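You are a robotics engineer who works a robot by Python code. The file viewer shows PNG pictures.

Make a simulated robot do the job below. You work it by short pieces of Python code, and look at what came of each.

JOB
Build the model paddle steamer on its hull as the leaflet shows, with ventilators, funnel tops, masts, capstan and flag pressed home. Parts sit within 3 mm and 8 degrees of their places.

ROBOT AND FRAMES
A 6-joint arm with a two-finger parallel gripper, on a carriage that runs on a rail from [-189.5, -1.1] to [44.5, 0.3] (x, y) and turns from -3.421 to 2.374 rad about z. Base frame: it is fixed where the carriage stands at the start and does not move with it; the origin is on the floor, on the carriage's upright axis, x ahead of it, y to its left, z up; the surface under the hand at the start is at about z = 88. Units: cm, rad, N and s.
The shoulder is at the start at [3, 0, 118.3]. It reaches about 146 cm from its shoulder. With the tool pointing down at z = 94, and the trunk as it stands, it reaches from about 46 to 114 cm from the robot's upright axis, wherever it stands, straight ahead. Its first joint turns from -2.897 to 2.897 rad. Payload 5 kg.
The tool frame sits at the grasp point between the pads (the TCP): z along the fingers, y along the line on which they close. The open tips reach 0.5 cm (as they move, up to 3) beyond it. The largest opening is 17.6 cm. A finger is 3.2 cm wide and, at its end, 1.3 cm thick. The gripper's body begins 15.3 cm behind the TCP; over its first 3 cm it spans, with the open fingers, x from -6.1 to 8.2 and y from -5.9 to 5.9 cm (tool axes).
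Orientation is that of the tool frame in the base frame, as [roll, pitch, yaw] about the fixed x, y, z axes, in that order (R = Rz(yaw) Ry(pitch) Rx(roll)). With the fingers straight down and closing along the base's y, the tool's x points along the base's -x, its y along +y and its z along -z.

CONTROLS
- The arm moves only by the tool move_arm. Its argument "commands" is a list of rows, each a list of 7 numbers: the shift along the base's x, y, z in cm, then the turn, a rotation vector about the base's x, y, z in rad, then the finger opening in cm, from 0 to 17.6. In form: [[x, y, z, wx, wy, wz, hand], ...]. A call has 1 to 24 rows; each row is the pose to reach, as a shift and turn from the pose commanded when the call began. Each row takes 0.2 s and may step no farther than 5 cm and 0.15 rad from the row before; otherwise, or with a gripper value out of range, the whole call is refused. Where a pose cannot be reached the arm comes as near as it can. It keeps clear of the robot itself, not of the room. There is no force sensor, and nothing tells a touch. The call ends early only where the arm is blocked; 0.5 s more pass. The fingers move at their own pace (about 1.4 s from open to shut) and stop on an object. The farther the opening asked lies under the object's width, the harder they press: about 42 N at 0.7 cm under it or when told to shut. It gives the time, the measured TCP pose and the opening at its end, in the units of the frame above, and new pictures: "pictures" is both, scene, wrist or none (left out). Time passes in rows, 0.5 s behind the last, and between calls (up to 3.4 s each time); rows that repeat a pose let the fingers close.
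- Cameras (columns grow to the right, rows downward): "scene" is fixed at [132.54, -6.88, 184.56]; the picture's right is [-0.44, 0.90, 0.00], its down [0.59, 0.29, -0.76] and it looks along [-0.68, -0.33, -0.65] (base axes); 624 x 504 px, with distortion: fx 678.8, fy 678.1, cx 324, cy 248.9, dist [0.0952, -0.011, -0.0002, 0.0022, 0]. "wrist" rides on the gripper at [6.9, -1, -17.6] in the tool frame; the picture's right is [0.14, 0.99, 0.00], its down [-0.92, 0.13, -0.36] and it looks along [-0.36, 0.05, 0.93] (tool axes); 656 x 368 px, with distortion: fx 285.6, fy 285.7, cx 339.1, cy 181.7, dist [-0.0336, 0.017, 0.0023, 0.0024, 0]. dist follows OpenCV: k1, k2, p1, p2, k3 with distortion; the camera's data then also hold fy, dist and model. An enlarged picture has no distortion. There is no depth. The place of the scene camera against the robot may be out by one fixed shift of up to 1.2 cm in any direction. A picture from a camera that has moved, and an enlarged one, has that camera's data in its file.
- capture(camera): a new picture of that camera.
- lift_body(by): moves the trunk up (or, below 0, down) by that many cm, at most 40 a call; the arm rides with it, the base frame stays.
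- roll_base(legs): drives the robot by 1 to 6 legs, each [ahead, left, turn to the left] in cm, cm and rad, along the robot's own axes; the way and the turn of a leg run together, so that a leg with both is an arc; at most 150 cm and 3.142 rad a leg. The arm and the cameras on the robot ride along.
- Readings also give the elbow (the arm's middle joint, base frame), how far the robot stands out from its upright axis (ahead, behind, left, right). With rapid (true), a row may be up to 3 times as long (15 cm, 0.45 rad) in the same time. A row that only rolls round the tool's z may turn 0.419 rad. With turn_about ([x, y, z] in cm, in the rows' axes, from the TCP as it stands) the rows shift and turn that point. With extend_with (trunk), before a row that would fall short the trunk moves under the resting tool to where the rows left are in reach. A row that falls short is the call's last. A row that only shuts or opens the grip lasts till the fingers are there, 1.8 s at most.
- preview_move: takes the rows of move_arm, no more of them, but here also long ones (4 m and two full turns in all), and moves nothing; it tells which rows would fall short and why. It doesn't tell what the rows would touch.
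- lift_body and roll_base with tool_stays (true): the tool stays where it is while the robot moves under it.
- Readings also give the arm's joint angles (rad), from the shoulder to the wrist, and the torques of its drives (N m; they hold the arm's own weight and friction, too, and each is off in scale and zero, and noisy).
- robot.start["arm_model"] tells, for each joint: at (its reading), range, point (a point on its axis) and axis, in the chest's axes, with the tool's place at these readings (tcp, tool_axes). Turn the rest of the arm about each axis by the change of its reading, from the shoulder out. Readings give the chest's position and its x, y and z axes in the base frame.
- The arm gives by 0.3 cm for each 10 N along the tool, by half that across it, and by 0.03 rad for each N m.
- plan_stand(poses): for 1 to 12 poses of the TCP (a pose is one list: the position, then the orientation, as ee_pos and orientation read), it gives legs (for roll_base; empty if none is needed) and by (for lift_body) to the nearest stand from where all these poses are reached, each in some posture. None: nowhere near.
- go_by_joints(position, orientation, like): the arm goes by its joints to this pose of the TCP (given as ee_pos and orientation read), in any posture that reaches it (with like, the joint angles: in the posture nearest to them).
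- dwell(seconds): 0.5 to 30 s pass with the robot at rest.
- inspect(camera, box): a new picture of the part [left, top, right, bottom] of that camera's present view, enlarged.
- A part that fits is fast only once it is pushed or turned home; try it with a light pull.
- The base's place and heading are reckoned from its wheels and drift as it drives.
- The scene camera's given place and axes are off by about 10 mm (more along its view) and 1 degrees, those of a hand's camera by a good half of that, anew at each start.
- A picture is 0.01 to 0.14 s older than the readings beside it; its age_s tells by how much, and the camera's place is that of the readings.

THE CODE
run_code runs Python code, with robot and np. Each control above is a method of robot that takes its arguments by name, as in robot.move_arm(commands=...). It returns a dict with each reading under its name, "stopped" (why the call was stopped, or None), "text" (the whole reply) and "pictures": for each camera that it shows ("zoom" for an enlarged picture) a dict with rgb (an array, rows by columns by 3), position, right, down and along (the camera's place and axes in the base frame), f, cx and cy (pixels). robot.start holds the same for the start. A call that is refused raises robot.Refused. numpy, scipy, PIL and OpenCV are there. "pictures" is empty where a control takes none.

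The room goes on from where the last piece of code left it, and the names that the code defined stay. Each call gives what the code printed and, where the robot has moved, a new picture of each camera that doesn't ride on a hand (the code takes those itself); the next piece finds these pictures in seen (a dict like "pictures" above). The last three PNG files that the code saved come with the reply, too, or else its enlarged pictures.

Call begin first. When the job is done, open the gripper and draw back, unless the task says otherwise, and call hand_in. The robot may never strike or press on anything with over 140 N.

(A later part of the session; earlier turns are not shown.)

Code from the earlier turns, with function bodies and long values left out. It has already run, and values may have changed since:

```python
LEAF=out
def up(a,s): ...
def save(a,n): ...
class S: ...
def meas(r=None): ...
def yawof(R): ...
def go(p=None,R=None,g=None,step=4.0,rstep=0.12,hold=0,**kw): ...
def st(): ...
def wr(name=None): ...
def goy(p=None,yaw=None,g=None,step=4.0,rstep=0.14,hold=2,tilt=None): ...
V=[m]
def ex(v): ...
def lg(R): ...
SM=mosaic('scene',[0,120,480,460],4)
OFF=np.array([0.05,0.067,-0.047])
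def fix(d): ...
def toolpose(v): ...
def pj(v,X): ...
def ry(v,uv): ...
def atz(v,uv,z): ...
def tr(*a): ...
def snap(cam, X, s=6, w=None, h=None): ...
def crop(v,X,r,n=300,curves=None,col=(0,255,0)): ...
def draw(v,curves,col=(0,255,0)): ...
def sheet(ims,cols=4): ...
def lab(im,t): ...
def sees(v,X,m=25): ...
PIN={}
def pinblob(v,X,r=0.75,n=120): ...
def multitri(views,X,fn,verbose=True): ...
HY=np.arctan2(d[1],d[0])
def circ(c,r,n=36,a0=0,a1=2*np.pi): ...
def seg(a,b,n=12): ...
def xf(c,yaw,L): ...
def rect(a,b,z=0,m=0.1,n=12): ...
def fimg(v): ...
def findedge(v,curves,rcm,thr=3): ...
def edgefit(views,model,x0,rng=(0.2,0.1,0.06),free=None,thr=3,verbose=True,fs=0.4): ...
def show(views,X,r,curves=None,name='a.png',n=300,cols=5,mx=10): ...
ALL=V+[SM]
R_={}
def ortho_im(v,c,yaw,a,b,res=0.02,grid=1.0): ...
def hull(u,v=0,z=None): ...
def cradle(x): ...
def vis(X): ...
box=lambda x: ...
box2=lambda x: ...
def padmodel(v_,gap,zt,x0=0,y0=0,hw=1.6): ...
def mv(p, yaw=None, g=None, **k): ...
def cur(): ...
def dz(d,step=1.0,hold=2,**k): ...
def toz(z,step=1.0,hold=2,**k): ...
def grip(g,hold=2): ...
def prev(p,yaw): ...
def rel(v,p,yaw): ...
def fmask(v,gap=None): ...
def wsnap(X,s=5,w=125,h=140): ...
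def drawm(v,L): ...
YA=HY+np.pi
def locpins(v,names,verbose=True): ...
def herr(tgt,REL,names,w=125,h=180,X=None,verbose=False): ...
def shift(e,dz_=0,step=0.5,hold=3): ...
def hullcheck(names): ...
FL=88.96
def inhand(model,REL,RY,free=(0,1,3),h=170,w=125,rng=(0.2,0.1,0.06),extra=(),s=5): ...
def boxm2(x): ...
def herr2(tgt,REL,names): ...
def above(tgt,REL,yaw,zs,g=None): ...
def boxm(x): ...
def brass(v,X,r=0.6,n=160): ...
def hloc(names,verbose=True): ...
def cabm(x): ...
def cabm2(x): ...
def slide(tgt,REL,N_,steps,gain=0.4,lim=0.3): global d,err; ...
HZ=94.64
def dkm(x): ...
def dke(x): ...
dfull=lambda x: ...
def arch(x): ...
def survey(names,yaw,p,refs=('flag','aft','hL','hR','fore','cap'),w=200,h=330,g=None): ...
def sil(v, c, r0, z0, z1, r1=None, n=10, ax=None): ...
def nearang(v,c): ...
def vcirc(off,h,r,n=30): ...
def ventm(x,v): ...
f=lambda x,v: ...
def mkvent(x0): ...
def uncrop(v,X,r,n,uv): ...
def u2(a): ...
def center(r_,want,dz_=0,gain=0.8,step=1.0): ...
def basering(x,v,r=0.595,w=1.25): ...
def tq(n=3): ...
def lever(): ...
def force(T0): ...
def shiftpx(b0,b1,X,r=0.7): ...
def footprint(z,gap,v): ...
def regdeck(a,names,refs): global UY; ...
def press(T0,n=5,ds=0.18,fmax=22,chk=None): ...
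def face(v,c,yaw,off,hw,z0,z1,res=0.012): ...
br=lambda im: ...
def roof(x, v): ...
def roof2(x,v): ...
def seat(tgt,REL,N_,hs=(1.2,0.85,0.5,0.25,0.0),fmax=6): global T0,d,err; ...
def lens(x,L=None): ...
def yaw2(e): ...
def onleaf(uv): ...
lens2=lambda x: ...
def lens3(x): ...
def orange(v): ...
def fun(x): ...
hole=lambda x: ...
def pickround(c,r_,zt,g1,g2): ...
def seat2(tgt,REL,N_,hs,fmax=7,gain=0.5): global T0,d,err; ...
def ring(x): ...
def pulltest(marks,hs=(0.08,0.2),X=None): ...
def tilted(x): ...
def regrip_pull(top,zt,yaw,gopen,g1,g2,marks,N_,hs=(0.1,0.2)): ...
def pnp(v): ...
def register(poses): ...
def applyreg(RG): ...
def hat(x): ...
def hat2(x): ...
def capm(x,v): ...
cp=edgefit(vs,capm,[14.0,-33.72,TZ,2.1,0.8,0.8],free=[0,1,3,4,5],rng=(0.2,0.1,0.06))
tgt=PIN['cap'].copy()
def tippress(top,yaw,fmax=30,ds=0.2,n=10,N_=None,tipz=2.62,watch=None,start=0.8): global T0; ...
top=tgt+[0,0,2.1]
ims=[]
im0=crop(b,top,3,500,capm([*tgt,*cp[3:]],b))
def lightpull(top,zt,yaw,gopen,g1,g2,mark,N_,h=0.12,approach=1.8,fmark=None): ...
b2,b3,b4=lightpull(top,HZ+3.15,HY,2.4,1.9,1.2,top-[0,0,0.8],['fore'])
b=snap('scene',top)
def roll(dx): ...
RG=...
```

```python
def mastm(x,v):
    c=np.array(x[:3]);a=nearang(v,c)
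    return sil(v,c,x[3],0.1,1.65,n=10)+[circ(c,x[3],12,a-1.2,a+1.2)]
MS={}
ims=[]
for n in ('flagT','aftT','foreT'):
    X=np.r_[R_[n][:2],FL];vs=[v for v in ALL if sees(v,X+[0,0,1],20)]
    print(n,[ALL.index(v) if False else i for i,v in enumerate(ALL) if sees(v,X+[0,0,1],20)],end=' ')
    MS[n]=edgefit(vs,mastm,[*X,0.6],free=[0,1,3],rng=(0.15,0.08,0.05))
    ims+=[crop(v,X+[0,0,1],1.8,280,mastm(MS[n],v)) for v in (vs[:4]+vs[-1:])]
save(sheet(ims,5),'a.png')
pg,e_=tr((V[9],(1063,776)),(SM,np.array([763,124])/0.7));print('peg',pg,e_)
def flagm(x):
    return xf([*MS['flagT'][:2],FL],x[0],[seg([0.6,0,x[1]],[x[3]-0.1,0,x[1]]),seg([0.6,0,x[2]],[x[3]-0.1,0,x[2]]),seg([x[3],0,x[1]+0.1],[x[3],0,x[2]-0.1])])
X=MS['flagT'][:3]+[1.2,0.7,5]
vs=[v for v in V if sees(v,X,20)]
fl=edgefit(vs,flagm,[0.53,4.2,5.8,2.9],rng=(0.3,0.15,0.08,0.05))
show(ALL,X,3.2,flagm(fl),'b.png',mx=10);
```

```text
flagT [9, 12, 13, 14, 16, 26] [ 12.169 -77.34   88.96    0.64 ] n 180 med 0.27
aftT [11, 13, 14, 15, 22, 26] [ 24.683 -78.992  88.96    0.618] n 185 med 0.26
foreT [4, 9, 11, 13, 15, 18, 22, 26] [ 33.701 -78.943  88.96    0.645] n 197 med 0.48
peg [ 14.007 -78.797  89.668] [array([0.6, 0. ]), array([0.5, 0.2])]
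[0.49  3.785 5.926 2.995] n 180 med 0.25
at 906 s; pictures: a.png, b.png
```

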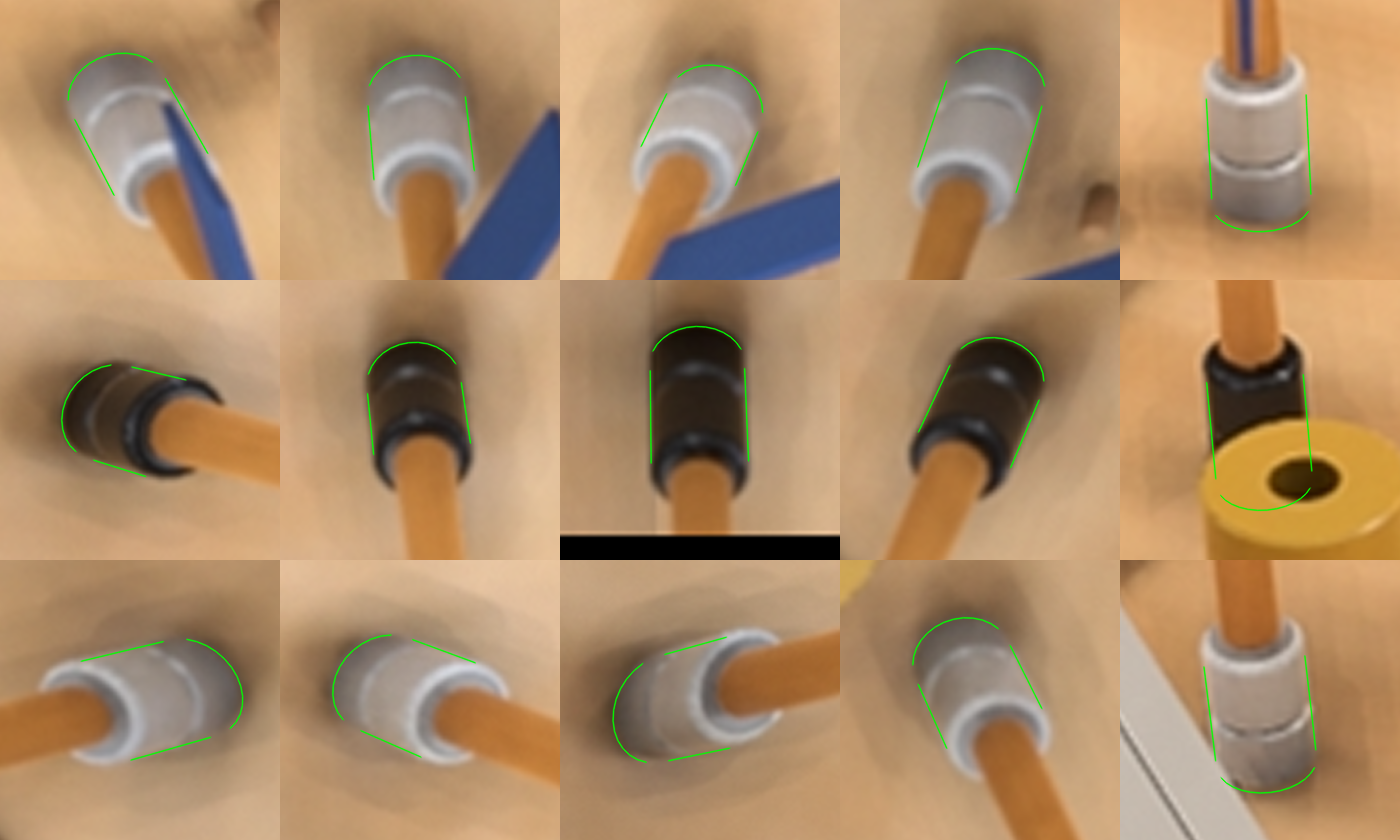

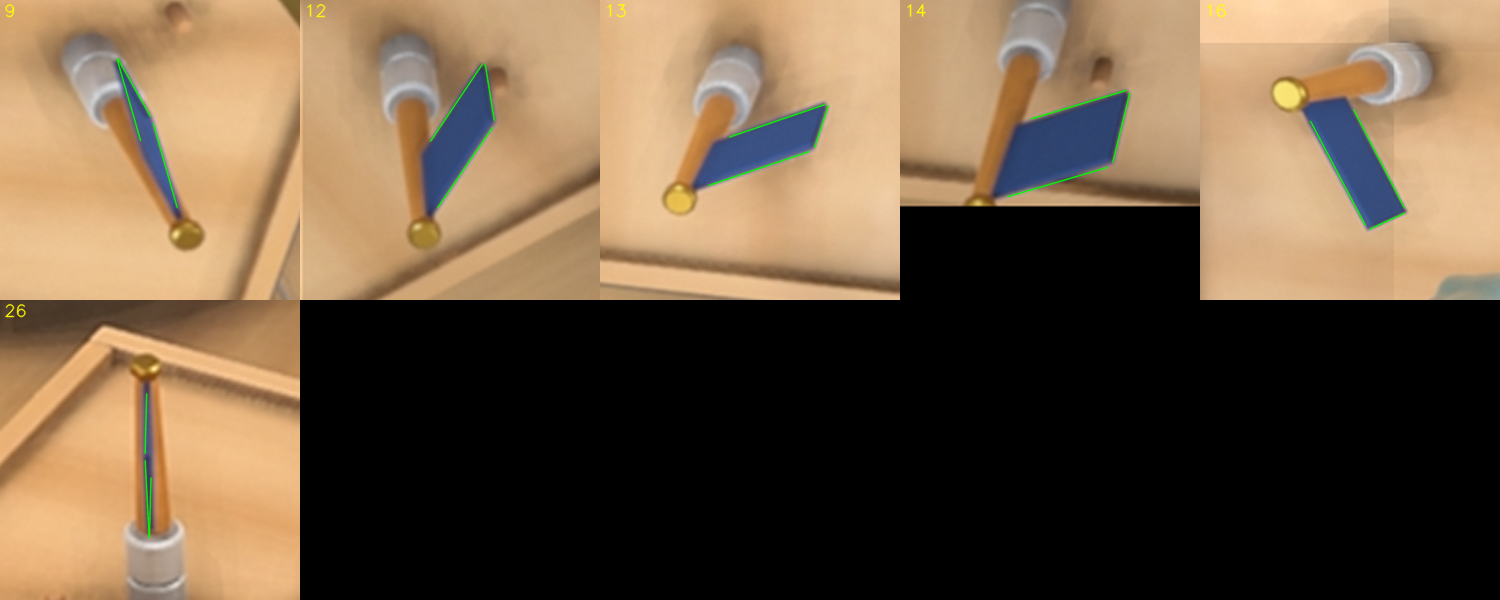

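```python
c=MS['flagT'].copy();c[3]=0.635
mv([28,-58,113],0.49,g=2.3)
mv([c[0],c[1],112]);toz(99.5,step=2.5,hold=3);st()
def mastw(x,v):
    c=np.array(x[:3]);a=nearang(v,c)
    return [circ(c,x[3],24,a-1.25,a+1.25)]+sil(v,c,x[3],0.1,1.6,n=6)
a=wsnap(c[:3]+[0,0,3],s=6,w=105,h=110);x=edgefit([a],mastw,c,free=[0,1],rng=(0.2,0.1,0.06));r_=rel(a,x[:3],0);print(r_)
b=snap('scene',c[:3]+[0,0,5],s=6)
save(sheet([drawm(a,mastw(x,a)+footprint(FL+0.8,2.3,a)),b['rgb']]),'a.png')
```

```text
cmd [ 12.119 -77.407  99.547] yaw 0.490 err [-0.039  0.097  0.073] rot [0.006 0.003 0.003] gap 2.33 tq [-3.7, -70.54, 1.41, -15.79, 0.48, 0.59, 0.41] q [1.457, 0.681, 0.0, 1.763, -0.002, 0.702, -1.946] chest [0.18, -0.03, 118.3]
[ 12.248 -77.207  88.96    0.635] n 39 med 0.4
(array([-0.164, -0.024, 10.6  ]), np.float64(-0.49259265358979354))
at 913 s; pictures: scene, a.png
```

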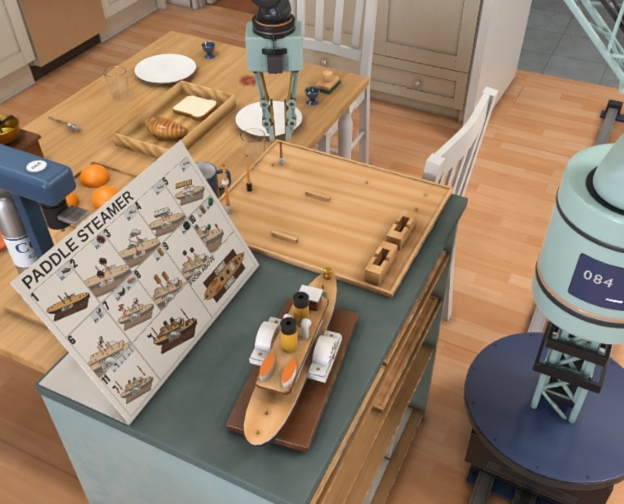

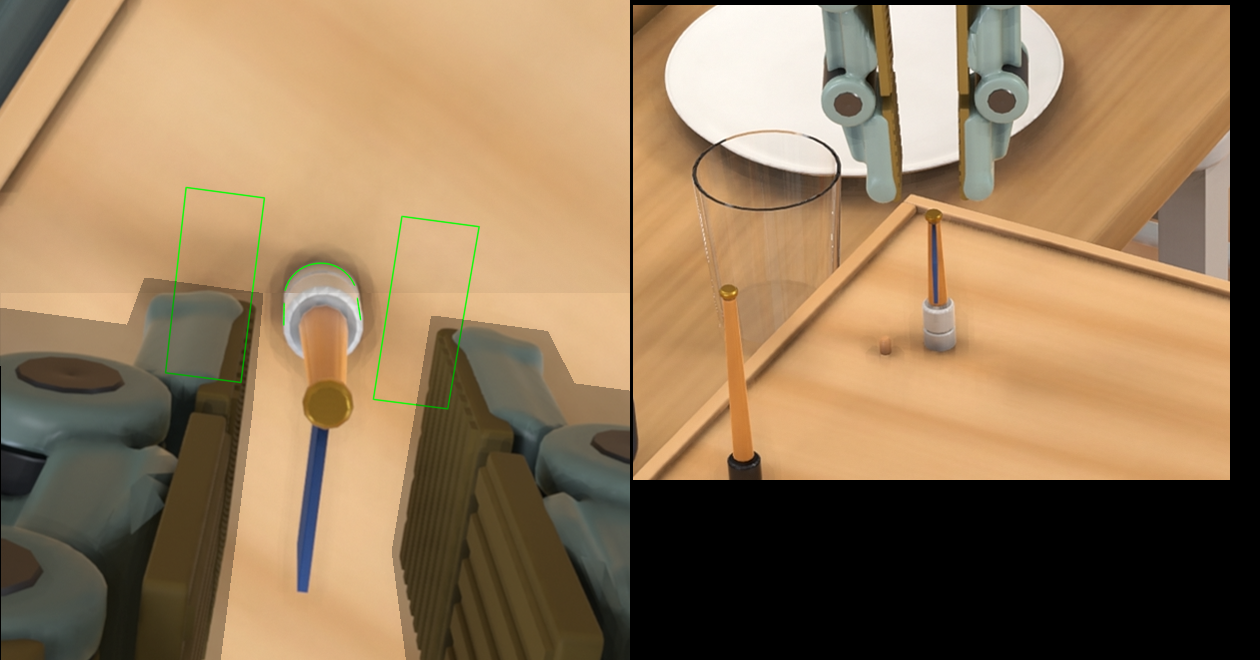

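```python
def pickmast(c,r_,zt,g1,g2,zup):
    center(r_[0],(0.0,-0.005),zt+1.2-cur()[2],step=1.0)
    a=wsnap(c[:3]+[0,0,1],s=6,w=105,h=58);x=edgefit([a],mastw,c,free=[0,1],rng=(0.2,0.1,0.06));r_=rel(a,x[:3],0);print(r_[0])
    center(r_[0],(0.0,-0.005),-1.2,gain=0.6,step=0.4)
    a=wsnap(c[:3]+[0,0,1],s=6,w=105,h=58);x=edgefit([a],mastw,c,free=[0,1],rng=(0.2,0.1,0.06));r_=rel(a,x[:3],0);print(r_[0]);st()
    im0=drawm(a,mastw(x,a))
    assert abs(r_[0][1])<0.15
    grip(g1);grip(g2,hold=3)
    a=wsnap(c[:3]+[0,0,1],s=6,w=105,h=58);x=edgefit([a],lambda x,v:basering(x,v,c[3],1.0),x,free=[0,1],rng=(0.15,0.08,0.05));REL,_=rel(a,x[:3],0);print(REL)
    toz(zt+1.6,step=0.4);toz(zup,step=2.5)
    return REL,im0
REL,im0=pickmast(c,r_,FL+1.0+2.78,1.7,0.5,106)
def mastinhand(REL,r):
    tp,tR=meas();a=wsnap(tp+tR@REL+[0,0,3.5],s=6,w=105,h=150);tp,tR=toolpose(a)
    x=edgefit([a],lambda x,v:basering(x,v,r,1.0),[*(tp+tR@REL),0],free=[0,1],rng=(0.1,0.05));R_n=rel(a,x[:3],0)[0];print('inhand',R_n,S.last['finger_gap'])
    return a,x,R_n
a,x,REL=mastinhand(REL,0.635)
def flagtop(y): return xf(x[:3],y[0],[seg([0.7,s*y[1],5.92],[2.9,s*y[1],5.92]) for s in(1,-1)])
a2=dict(a);a2.pop('mask');fy=edgefit([a2],flagtop,[yawof(S.R),0.06],rng=(0.05,0.04));RY=fy[0]-yawof(toolpose(a)[1]);print('RY',RY)
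b=snap('scene',x[:3]+[0,0,3])
save(sheet([im0,drawm(a,basering(x,a,0.635,1.0)+flagtop(fy)+[circ(x[:3]+[0,0,6.2],0.33)]),crop(b,x[:3]+[0,0,3],4,600,sil(b,x[:3],0.635,0,1.8)+[circ(x[:3]+[0,0,6.2],0.33)])]),'a.png')
```

```text
[ 12.239 -77.341  88.96    0.635] n 39 med 0.42
[0.025 0.008 5.01 ]
[ 12.268 -77.35   88.96    0.635] n 39 med 0.25
[ 0.041 -0.011  3.79 ]
cmd [ 12.225 -77.359  92.787] yaw 0.490 err [ 0.115 -0.021 -0.027] rot [0.004 0.002 0.003] gap 2.33 tq [-4.84, -73.05, 2.55, -14.12, 0.24, 0.57, 0.21] q [1.456, 0.756, 0.0, 1.791, -0.002, 0.599, -1.943] chest [0.19, -0.02, 118.3]
gap 1.7
gap 1.28
[ 12.277 -77.338  88.96    0.635] n 20 med 0.03
[ 0.028 -0.005  3.785]
[ 12.264 -77.264 102.245   0.   ] n 20 med 0.01
inhand [ 0.027 -0.003  3.785] 1.28
[0.48  0.083] n 21 med 0.99
RY -0.012883542691160044
at 922 s; pictures: scene, a.png
```

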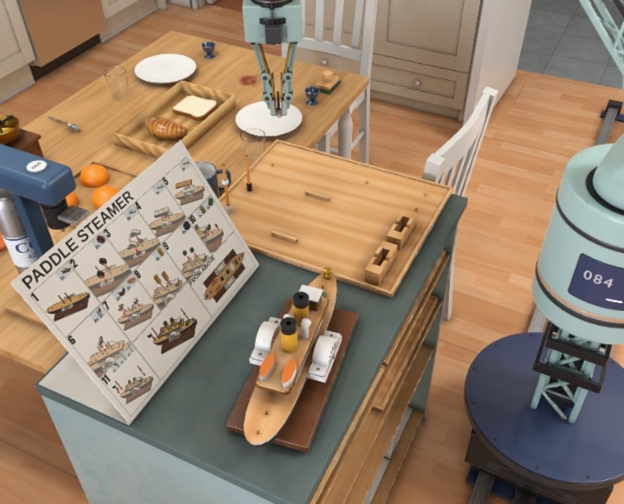

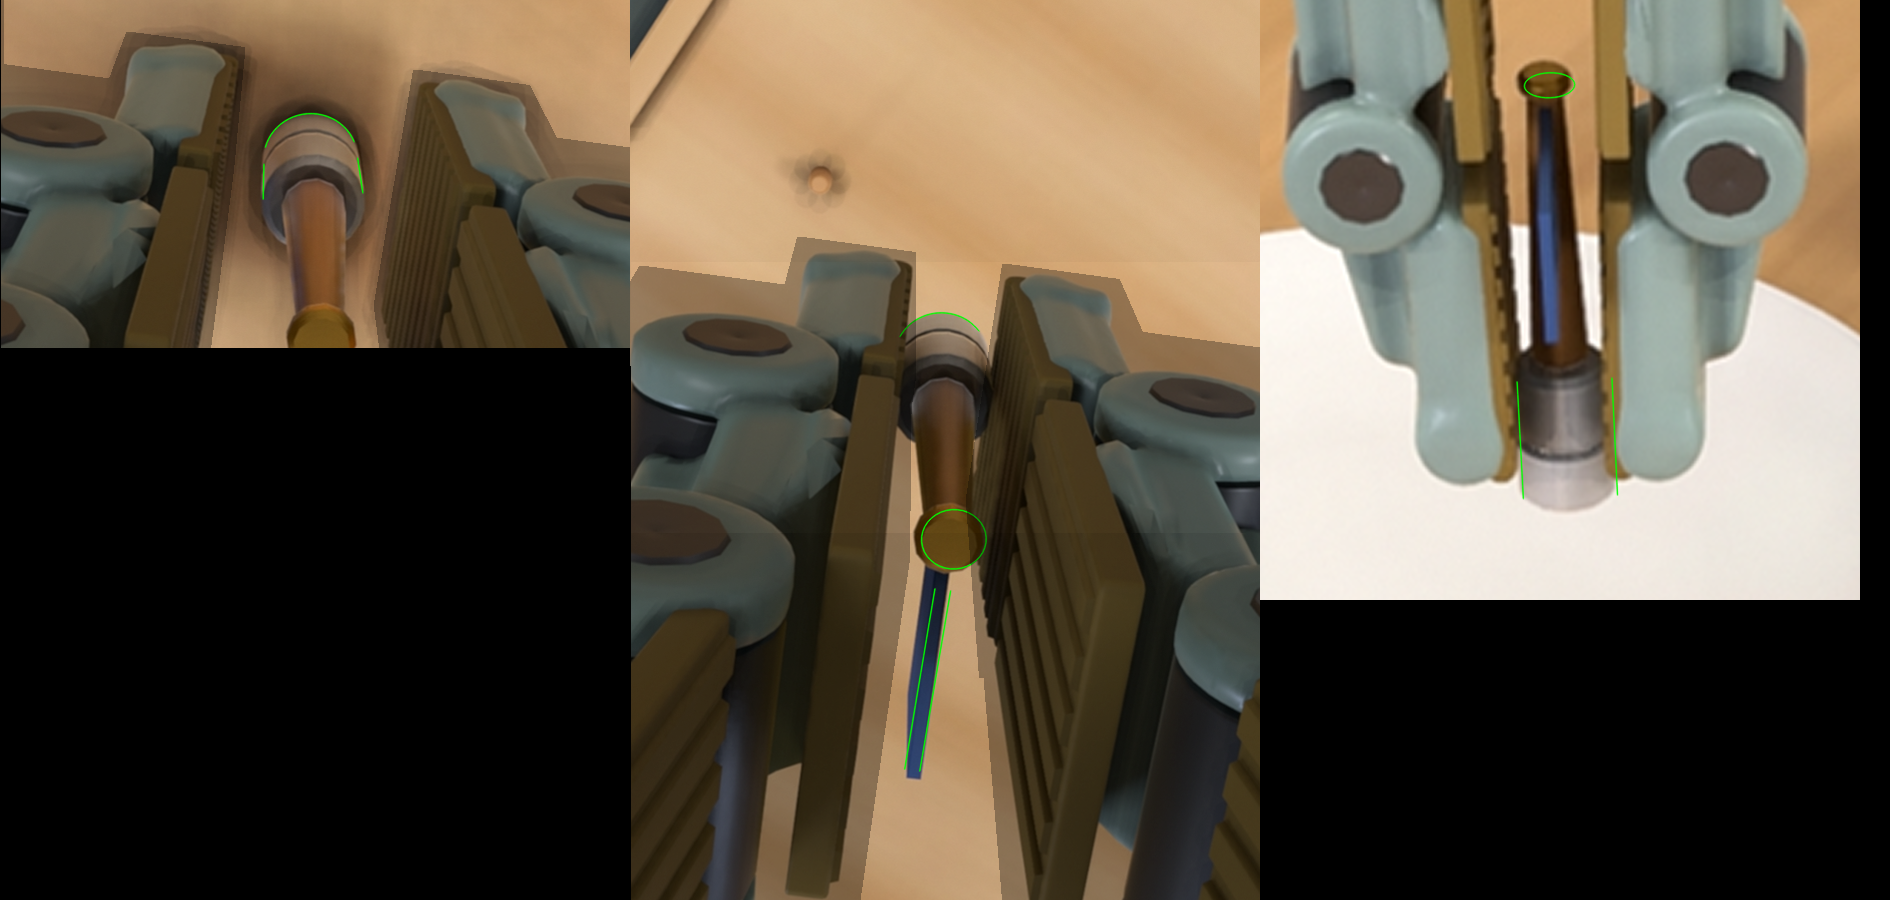

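```python
RY=0.0
toz(113,step=3);mv([25,-55,113],YA)
tgt=PIN['flag'].copy();tgt[2]=HZ
above(tgt,REL,YA,6.0)
N_=['aft']
err,d=herr2(tgt,REL,N_+['flag'])
ok=seat2(tgt,REL,N_,(1.2,0.85,0.5,0.25,0.0))
a,x,_=mastinhand(REL,0.635)
b=snap('scene',tgt+[0,0,3])
save(sheet([drawm(a,basering(x,a,0.635,1.0)+[circ(x[:3]+[0,0,6.2],0.33)]),crop(b,tgt+[0,0,3],4.5,700)]),'a.png')
```

```text
aft [-0.005  0.04 ] err [0.015 0.015 5.998] dyaw -0.0010 z-cmd -0.005 gap 1.28 tq -78.79 [-18.77, 0.15, 0.53, 0.26]
   aft [ 0.104 -0.003] err [-0.108 -0.041  1.248] dyaw -0.0010 z-cmd 0.095 gap 1.28 tq -78.15 [-19.22, 0.06, 0.68, 0.43]
h 1.2 F 0.6
   aft [-0.   -0.03] err [-0.021  0.001  0.858] dyaw -0.0010 z-cmd 0.015 gap 1.28 tq -80.21 [-19.04, 0.34, 0.57, 0.28]
h 0.85 F -1.2
   aft [0.06  0.089] err [-0.011 -0.009  0.523] dyaw -0.0010 z-cmd 0.045 gap 1.28 tq -80.24 [-16.79, 0.31, 0.38, 0.33]
h 0.5 F -1.1
   aft [ 0.002 -0.   ] err [-0.02  -0.007  0.338] dyaw -0.0010 z-cmd 0.175 gap 1.28 tq -80.69 [-18.57, 0.21, 0.68, 0.26]
h 0.25 F -1.3
   aft [0.037 0.042] err [-0.02   0.012 -0.007] dyaw -0.0010 z-cmd -0.015 gap 1.28 tq -79.7 [-18.88, 0.12, 0.51, 0.48]
h 0.0 F -0.3
[ 82.982 -42.053  94.633   0.   ] n 20 med 0.21
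inhand [ 0.028 -0.004  3.785] 1.28
at 943 s; pictures: scene, a.png
```

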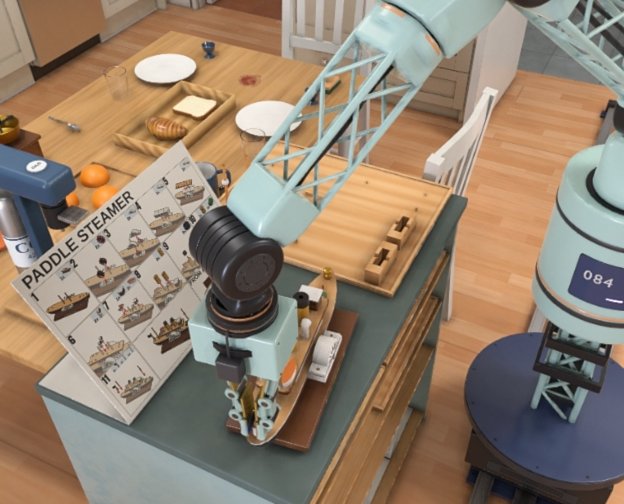

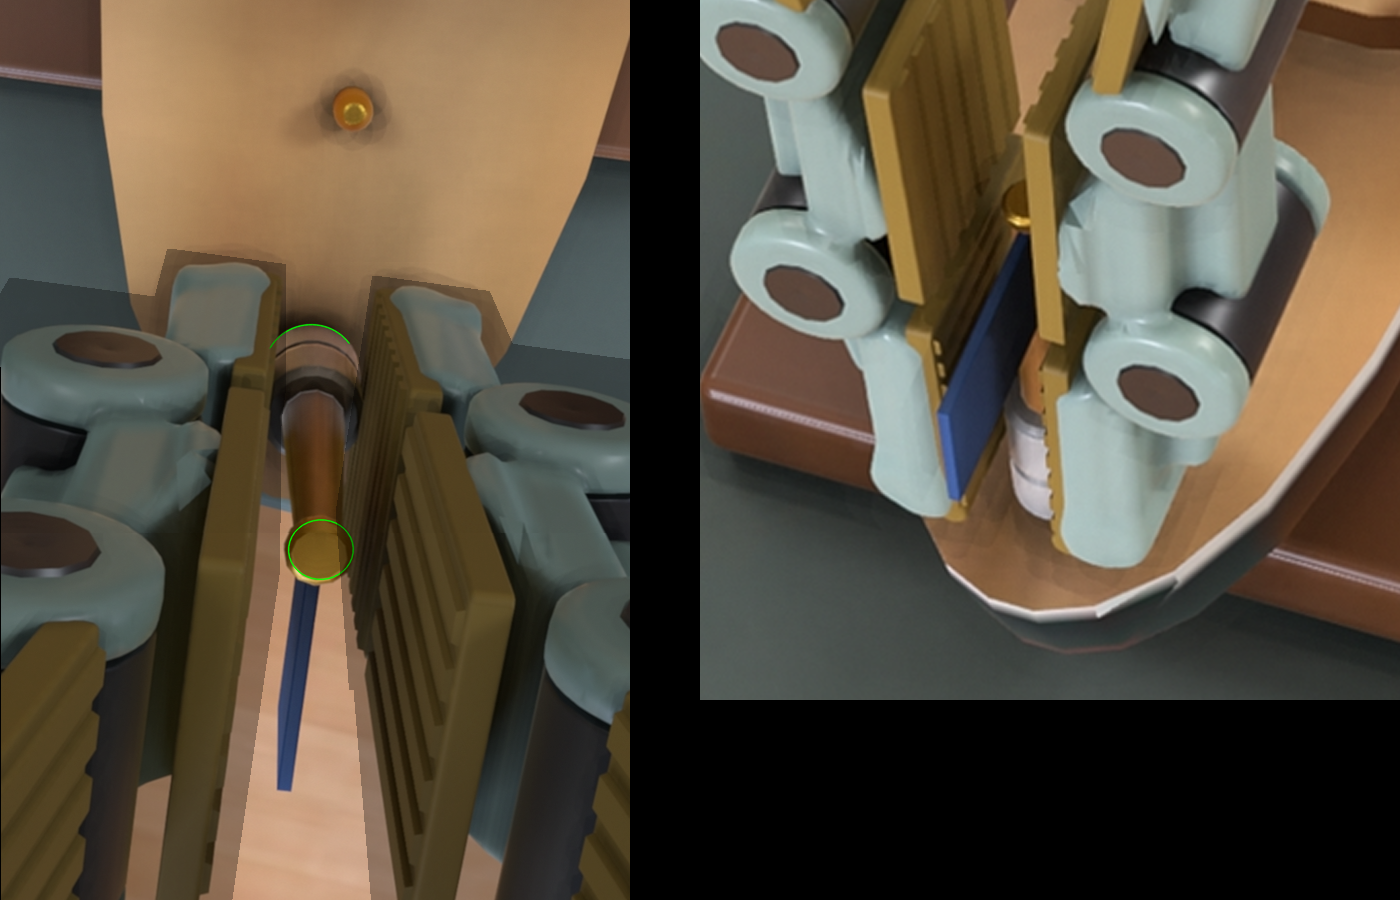

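```python
def gpress(REL,r,fmax=21,n=7):
    T0=tq(4);F_=0
    for i in range(n):
        dz(-0.18,hold=2);F_=force(T0)
        tp,tR=meas();a=wsnap(tp+tR@REL+[0,0,1],s=6,w=105,h=58);tp,tR=toolpose(a)
        x=edgefit([a],lambda x,v:basering(x,v,r,1.0),[*(tp+tR@REL),0],free=[0,1],rng=(0.12,0.05),verbose=False);sl=rel(a,x[:3],0)[0]-REL
        print('F %.1f'%F_,'cmd h %.2f'%(cur()[2]-REL[2]-tgt[2]),'meas h %.2f'%(meas()[0][2]-REL[2]-tgt[2]),'slip',sl[:2],lg(meas()[1]@S.R.T),S.last['finger_gap'])
        if F_>fmax or np.abs(sl).max()>0.04: break
    # ease off, but keep a little push
    for i in range(8):
        if F_<6: break
        dz(min(0.3,(F_-3)*0.03),hold=2);F_=force(T0)
    print('eased to %.1f'%F_)
gpress(REL,0.635)
grip(2.2);dz(0.1,hold=3)
b2,b3,b4=lightpull(tgt,None,YA,2.2,1.65,0.95,tgt+[2.2,0.3,4.6],None,approach=0,fmark=cur()+[7,1,17])
save(sheet([b2['rgb'],b3['rgb'],b4]),'a.png')
```

```text
F 4.0 cmd h -0.18 meas h -0.03 slip [ 0.007 -0.001] [ 0.002  0.    -0.001] 1.28
F 9.3 cmd h -0.36 meas h -0.04 slip [ 0.012 -0.001] [0.003 0.003 0.001] 1.28
F 10.5 cmd h -0.54 meas h -0.03 slip [ 0.013 -0.001] [0.003 0.003 0.   ] 1.28
F 15.8 cmd h -0.72 meas h -0.03 slip [ 0.03  -0.002] [0.003 0.003 0.   ] 1.28
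F 17.5 cmd h -0.90 meas h -0.07 slip [0.028 0.   ] [ 0.004  0.002 -0.002] 1.28
F 18.8 cmd h -1.08 meas h -0.23 slip [0.008 0.008] [ 0.005 -0.001  0.   ] 1.28
F 21.6 cmd h -1.26 meas h -0.39 slip [-0.019  0.02 ] [ 0.001 -0.004 -0.001] 1.28
eased to 5.9
gap 2.15
gap 2.15
gap 1.65
gap 1.28
pull F -2.8 part (array([ 0.004, -0.005], dtype=float32), 0.99) hand (array([ 0.015, -0.001], dtype=float32), 1.0)
gap 2.21
let go F 0.4 part (array([-0.12 ,  0.139], dtype=float32), 0.56) hand (array([-0.374,  0.119], dtype=float32), 0.96)
at 975 s; pictures: scene, a.png
```

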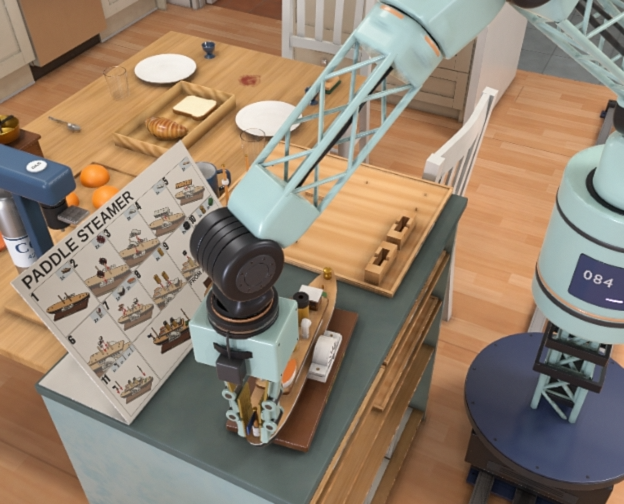

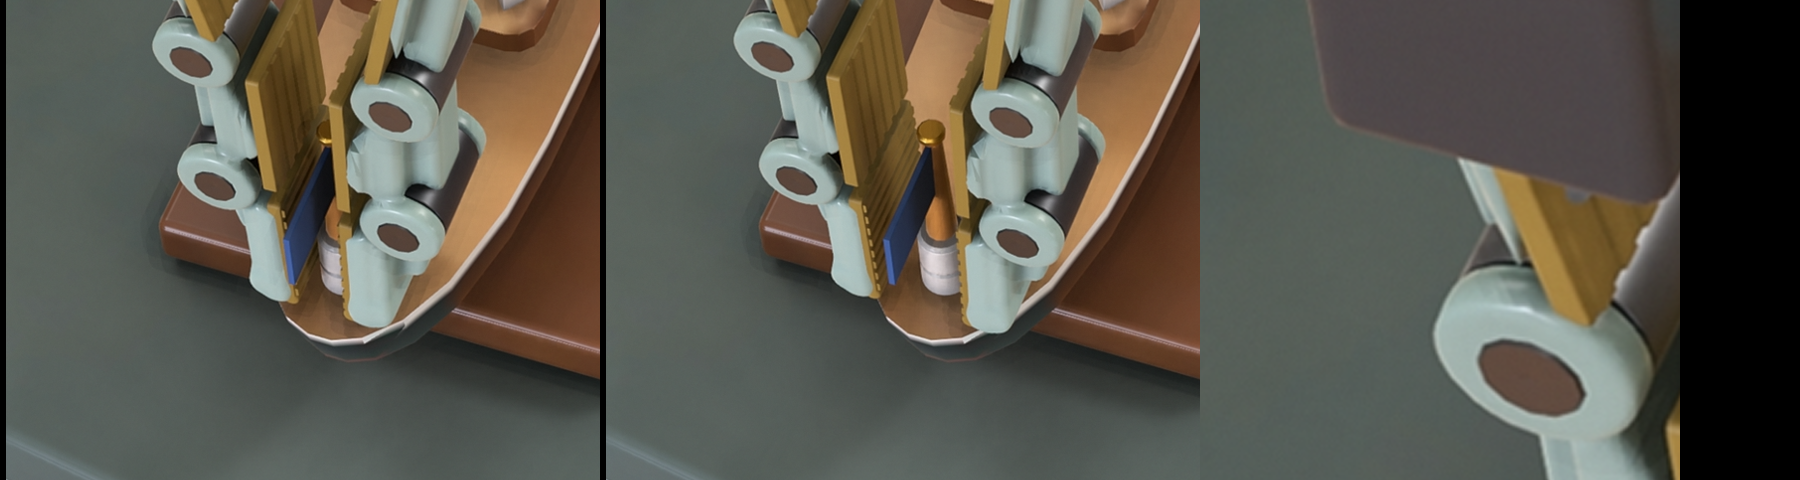

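```python
toz(106,step=0.8);toz(109,step=2)
def knob(x): return [circ(x[:3],x[3],24)]
def mastpose(base,H,r,refs,name=None):
    a=wsnap(base+[0,0,H/2],s=6,w=105,h=150);aa,d=hloc(refs,False);a['o']=a['o']-d
    b=snap('scene',base+[0,0,H/2],s=6)
    def m(x,v):
        c=np.array([x[0],x[1],x[2]]);ax=np.array([x[3],x[4],1.]);an=nearang(v,c)
        return [circ(c,r,16,an-1.1,an+1.1)]+sil(v,c,r,0.1,1.6,n=8,ax=ax)+sil(v,c,x[5],2.6,H-0.9,r1=x[6],n=20,ax=ax)
    x=edgefit([a,b],m,[*base,0,0,0.39,0.24],rng=(0.15,0.1,0.05))
    print('offset',x[:3]-base,'tilt deg',np.degrees(x[3:5]))
    return a,b,x,m
a,b,x,m=mastpose(tgt,6.3,0.635,['aft'])
def flag2(y): return xf(x[:3],y[0],[seg([0.6,0,3.785],[2.9,0,3.785]),seg([0.6,0,5.926],[2.9,0,5.926]),seg([3,0,3.9],[3,0,5.8])])
fy=edgefit([b],flag2,[YA],rng=(0.15,0.08));print('flag heading off deg',np.degrees(fy[0]-YA))
save(sheet([crop(a,tgt+[0.7,0,3],3.5,650,m(x,a)+flag2(fy)),crop(b,tgt+[0,0,3],4,650,m(x,b)+flag2(fy))]),'a.png')
```

```text
[ 82.997 -42.099  94.732   0.03    0.01    0.391   0.274] n 121 med 0.46
offset [0.03  0.007 0.092] tilt deg [1.747 0.592]
[0.134] n 32 med 0.49
flag heading off deg -0.8152073179184813
at 978 s; pictures: scene, a.png
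```

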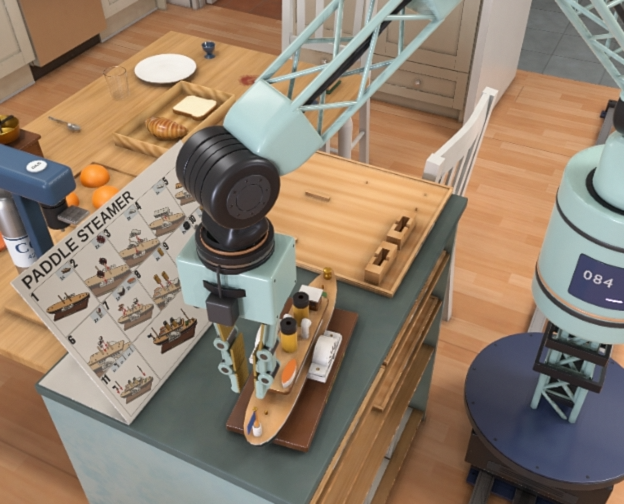

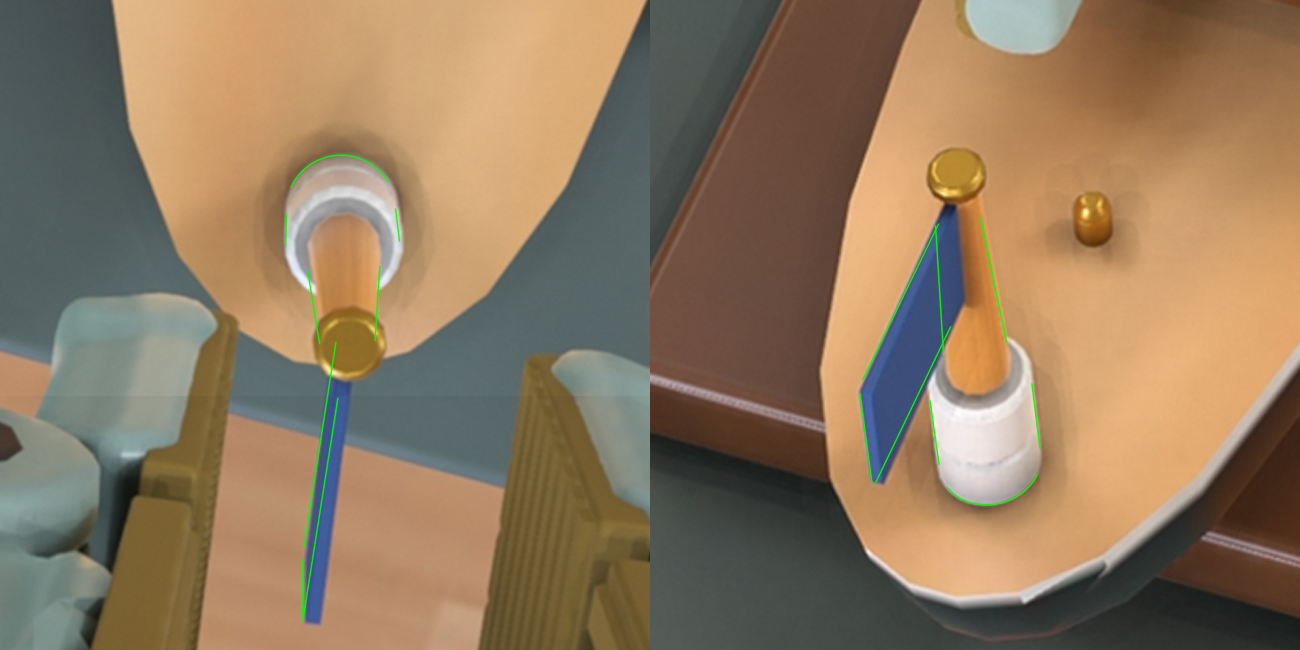

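```python
import inspect as _i
import linecache
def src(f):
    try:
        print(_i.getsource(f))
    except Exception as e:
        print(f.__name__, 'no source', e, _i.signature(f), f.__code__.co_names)
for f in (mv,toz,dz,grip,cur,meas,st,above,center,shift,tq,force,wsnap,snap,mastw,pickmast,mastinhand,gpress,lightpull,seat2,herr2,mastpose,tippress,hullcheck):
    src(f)
print(MS); print(PIN)
st()
```

```text
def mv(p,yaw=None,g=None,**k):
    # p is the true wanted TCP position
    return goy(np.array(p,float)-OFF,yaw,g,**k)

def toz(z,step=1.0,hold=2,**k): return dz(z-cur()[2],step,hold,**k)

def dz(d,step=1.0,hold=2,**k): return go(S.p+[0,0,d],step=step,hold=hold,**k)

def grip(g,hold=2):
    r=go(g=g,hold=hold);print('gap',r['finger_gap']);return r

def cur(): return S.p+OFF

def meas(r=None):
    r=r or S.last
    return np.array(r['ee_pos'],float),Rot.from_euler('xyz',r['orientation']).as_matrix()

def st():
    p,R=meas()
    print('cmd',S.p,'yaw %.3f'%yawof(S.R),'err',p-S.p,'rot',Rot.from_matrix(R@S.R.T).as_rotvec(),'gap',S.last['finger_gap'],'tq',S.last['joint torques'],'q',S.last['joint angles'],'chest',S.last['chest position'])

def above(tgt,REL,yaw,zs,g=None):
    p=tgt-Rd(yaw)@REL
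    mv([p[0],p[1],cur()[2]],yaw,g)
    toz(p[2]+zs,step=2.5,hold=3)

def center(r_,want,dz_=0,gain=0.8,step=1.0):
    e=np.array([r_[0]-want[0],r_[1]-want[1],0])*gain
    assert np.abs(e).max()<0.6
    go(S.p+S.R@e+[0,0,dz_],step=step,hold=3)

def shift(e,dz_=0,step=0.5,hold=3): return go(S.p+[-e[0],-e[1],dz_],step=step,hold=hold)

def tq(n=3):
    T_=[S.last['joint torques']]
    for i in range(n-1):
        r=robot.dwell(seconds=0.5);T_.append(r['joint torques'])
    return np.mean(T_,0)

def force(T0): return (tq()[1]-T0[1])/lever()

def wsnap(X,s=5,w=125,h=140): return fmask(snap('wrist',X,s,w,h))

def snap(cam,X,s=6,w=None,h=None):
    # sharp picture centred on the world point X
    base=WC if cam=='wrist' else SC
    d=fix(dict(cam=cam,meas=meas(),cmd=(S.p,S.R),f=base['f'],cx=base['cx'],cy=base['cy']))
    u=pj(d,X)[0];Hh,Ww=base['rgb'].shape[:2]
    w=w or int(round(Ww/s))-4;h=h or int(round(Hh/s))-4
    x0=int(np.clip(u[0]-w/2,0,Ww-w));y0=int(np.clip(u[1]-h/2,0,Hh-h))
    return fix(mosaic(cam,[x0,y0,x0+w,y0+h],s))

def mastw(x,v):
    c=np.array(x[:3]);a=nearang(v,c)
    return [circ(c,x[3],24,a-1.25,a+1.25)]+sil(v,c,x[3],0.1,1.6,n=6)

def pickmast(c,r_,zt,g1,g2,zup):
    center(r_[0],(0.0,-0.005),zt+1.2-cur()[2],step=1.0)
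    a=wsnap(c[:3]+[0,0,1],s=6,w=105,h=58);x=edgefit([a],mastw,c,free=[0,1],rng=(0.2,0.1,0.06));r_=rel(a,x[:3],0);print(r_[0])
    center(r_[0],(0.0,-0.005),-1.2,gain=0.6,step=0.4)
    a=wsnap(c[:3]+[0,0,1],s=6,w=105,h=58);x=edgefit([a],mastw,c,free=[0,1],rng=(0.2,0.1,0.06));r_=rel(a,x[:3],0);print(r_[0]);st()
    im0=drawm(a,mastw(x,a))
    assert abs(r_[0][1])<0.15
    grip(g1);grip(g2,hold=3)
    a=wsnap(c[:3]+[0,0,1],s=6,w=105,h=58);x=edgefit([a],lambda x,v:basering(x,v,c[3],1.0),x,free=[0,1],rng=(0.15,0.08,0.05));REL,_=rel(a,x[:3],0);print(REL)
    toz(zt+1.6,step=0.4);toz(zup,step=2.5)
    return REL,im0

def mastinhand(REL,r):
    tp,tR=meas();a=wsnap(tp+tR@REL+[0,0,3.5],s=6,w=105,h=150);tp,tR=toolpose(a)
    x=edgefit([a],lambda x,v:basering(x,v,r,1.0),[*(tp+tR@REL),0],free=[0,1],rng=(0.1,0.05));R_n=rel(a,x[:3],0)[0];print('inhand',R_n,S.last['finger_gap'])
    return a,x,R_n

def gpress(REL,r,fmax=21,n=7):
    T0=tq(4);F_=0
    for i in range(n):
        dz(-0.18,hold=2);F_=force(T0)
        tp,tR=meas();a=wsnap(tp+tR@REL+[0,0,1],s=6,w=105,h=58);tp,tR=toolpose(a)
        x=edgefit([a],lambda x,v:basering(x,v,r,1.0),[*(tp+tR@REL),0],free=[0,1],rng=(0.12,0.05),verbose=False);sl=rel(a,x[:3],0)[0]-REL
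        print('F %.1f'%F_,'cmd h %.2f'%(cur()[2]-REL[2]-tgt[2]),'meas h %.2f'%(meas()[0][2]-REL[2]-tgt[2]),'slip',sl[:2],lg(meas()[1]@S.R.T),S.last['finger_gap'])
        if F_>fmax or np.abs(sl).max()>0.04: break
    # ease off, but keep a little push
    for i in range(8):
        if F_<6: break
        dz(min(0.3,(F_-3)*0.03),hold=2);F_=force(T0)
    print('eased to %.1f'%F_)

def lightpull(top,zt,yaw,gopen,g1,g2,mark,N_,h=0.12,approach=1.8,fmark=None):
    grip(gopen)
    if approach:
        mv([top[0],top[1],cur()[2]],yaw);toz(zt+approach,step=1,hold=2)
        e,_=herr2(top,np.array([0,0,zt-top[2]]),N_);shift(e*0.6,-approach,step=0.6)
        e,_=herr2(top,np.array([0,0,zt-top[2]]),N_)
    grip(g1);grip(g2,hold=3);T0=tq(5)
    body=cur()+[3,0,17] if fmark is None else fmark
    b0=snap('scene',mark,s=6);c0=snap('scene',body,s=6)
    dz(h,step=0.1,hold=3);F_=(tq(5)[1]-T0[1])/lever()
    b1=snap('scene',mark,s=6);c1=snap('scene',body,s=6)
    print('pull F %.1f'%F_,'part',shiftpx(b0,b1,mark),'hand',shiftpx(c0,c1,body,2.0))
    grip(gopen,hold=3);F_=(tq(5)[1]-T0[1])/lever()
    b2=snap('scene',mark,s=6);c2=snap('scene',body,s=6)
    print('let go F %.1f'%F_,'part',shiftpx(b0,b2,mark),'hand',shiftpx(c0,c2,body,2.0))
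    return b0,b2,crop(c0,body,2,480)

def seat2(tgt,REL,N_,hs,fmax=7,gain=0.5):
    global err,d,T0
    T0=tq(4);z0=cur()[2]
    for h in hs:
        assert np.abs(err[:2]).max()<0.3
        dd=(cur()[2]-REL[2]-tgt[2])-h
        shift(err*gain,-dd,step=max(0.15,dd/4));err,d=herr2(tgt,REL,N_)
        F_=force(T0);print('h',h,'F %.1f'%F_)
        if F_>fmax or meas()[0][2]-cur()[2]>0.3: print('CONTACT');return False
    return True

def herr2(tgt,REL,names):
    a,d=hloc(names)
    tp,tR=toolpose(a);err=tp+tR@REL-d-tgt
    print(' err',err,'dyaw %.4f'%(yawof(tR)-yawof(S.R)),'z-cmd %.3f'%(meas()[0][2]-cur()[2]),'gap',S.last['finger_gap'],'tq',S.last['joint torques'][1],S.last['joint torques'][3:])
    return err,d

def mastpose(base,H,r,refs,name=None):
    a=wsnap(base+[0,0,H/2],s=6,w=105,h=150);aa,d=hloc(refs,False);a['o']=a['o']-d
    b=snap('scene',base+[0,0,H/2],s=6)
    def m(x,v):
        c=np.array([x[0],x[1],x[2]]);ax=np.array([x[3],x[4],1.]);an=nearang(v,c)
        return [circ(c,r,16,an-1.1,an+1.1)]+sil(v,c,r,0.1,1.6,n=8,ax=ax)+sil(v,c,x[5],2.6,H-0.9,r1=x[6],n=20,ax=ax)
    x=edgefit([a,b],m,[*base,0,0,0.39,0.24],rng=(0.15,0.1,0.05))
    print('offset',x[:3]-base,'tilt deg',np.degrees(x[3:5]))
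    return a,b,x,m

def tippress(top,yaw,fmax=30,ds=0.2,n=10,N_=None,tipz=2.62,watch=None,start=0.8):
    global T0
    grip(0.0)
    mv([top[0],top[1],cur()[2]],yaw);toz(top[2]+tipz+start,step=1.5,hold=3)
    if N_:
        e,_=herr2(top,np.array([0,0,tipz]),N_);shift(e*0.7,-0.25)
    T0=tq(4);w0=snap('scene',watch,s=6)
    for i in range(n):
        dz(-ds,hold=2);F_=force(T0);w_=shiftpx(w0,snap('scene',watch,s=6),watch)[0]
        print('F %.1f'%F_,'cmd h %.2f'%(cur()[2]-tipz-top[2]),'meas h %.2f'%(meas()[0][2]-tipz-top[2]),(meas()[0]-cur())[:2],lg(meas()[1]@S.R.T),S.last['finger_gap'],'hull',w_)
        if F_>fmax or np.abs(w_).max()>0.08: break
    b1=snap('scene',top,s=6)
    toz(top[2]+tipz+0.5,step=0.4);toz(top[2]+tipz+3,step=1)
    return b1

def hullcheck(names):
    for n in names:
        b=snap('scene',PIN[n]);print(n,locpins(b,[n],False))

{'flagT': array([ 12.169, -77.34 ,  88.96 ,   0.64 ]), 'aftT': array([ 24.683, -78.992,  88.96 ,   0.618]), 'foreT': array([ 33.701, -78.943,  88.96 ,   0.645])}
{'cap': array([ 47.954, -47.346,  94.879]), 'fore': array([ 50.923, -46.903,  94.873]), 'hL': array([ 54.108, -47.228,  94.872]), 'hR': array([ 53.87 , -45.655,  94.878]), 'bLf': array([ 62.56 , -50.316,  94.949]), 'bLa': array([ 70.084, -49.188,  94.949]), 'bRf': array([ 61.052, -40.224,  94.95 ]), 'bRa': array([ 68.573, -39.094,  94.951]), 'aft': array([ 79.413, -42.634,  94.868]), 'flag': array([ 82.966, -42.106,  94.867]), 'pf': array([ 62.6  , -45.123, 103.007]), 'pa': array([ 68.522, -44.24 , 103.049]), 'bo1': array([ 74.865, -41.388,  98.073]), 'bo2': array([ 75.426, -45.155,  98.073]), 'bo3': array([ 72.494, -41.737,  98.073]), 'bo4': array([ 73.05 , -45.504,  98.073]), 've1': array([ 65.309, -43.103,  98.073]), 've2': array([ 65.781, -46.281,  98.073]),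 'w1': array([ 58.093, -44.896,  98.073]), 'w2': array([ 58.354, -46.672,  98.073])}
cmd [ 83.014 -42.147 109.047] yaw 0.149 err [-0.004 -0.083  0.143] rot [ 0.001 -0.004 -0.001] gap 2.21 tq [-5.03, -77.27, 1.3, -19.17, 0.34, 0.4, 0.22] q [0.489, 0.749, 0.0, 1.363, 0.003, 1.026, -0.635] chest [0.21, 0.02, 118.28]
at 978 s; pictures: none, as the robot has not moved
```

```python
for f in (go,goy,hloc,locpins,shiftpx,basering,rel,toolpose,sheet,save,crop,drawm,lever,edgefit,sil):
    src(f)
r=robot.capture(camera='scene')
from PIL import Image
im=Image.fromarray(r['pictures']['scene']['rgb']).resize((1248,1008),Image.LANCZOS);im.save('s.png')
b=snap('scene',np.array([29,-79,95]),s=6)
Image.fromarray(b['rgb']).save('b.png')
```

```text
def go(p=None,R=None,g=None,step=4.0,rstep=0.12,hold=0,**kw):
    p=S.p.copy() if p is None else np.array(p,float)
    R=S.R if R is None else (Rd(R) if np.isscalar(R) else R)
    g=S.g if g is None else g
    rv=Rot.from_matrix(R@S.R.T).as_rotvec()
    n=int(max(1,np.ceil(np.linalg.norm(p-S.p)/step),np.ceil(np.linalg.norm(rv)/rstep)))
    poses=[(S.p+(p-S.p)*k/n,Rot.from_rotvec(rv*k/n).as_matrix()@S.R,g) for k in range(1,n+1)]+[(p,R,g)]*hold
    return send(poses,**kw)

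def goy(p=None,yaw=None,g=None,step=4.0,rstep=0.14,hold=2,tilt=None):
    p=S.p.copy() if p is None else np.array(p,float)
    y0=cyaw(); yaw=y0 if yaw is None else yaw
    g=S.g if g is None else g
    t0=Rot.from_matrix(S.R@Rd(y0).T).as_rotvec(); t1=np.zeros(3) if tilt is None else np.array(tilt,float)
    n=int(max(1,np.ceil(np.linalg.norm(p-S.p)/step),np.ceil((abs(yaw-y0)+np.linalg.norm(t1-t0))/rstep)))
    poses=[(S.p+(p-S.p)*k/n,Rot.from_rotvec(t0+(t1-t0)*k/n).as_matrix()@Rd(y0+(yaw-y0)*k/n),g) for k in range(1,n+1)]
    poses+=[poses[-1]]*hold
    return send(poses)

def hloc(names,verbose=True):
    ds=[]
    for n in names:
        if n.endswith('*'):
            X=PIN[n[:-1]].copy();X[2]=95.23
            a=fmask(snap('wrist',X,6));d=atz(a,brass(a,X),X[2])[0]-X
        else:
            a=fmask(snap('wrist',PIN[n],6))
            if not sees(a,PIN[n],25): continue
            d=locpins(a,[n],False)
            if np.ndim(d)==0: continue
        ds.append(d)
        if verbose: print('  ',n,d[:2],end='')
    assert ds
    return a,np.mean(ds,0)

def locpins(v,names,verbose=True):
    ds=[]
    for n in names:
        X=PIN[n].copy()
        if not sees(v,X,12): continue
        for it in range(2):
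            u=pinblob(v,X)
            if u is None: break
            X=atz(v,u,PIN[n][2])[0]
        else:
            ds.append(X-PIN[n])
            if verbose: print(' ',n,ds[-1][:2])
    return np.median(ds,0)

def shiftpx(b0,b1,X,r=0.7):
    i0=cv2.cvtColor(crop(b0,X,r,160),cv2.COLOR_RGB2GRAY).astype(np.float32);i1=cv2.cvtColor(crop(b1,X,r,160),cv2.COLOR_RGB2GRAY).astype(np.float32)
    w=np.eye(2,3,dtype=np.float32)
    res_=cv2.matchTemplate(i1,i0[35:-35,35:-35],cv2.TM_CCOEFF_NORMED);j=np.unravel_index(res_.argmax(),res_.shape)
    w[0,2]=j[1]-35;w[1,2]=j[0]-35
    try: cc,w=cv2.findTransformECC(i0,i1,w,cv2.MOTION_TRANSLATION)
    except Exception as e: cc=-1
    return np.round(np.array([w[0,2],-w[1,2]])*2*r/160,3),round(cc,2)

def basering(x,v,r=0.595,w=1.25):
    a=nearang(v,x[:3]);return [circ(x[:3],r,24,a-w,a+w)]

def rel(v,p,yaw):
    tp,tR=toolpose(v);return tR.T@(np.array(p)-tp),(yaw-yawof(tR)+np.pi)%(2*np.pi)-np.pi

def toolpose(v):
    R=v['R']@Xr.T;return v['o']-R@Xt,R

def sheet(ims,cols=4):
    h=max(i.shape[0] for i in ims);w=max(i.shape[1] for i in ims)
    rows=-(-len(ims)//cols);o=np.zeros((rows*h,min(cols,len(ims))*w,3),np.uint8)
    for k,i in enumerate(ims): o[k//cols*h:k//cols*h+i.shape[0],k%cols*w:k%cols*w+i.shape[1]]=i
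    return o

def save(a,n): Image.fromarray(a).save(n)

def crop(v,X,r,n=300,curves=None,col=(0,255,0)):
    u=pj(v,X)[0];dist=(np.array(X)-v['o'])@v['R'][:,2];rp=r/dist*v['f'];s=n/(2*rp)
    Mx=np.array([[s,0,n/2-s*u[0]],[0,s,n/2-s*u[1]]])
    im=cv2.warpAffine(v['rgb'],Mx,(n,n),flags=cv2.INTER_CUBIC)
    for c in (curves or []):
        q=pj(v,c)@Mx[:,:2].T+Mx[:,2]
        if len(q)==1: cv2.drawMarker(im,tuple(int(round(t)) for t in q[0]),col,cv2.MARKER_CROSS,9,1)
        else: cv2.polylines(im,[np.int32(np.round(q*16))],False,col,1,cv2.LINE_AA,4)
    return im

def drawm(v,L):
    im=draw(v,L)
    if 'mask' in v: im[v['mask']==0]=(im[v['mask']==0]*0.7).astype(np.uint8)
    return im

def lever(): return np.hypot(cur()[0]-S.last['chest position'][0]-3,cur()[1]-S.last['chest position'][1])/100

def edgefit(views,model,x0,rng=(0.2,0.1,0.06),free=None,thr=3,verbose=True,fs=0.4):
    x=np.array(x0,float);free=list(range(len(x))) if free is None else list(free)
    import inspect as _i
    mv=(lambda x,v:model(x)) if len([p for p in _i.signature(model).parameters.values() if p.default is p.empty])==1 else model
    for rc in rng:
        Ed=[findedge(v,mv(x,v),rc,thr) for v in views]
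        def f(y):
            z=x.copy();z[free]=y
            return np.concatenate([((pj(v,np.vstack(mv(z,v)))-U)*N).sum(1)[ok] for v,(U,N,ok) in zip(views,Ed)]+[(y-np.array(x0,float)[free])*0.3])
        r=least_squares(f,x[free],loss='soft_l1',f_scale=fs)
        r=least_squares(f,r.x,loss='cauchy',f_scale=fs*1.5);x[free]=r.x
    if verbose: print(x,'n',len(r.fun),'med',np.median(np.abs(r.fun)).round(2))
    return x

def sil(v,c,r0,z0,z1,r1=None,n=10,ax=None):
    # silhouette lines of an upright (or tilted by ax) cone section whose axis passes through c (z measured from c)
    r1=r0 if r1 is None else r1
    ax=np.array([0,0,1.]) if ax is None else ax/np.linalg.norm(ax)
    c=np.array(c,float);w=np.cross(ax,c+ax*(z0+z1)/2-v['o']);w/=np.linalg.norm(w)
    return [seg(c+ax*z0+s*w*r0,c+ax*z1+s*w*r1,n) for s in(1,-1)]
at 978 s; pictures: s.png, b.png
```

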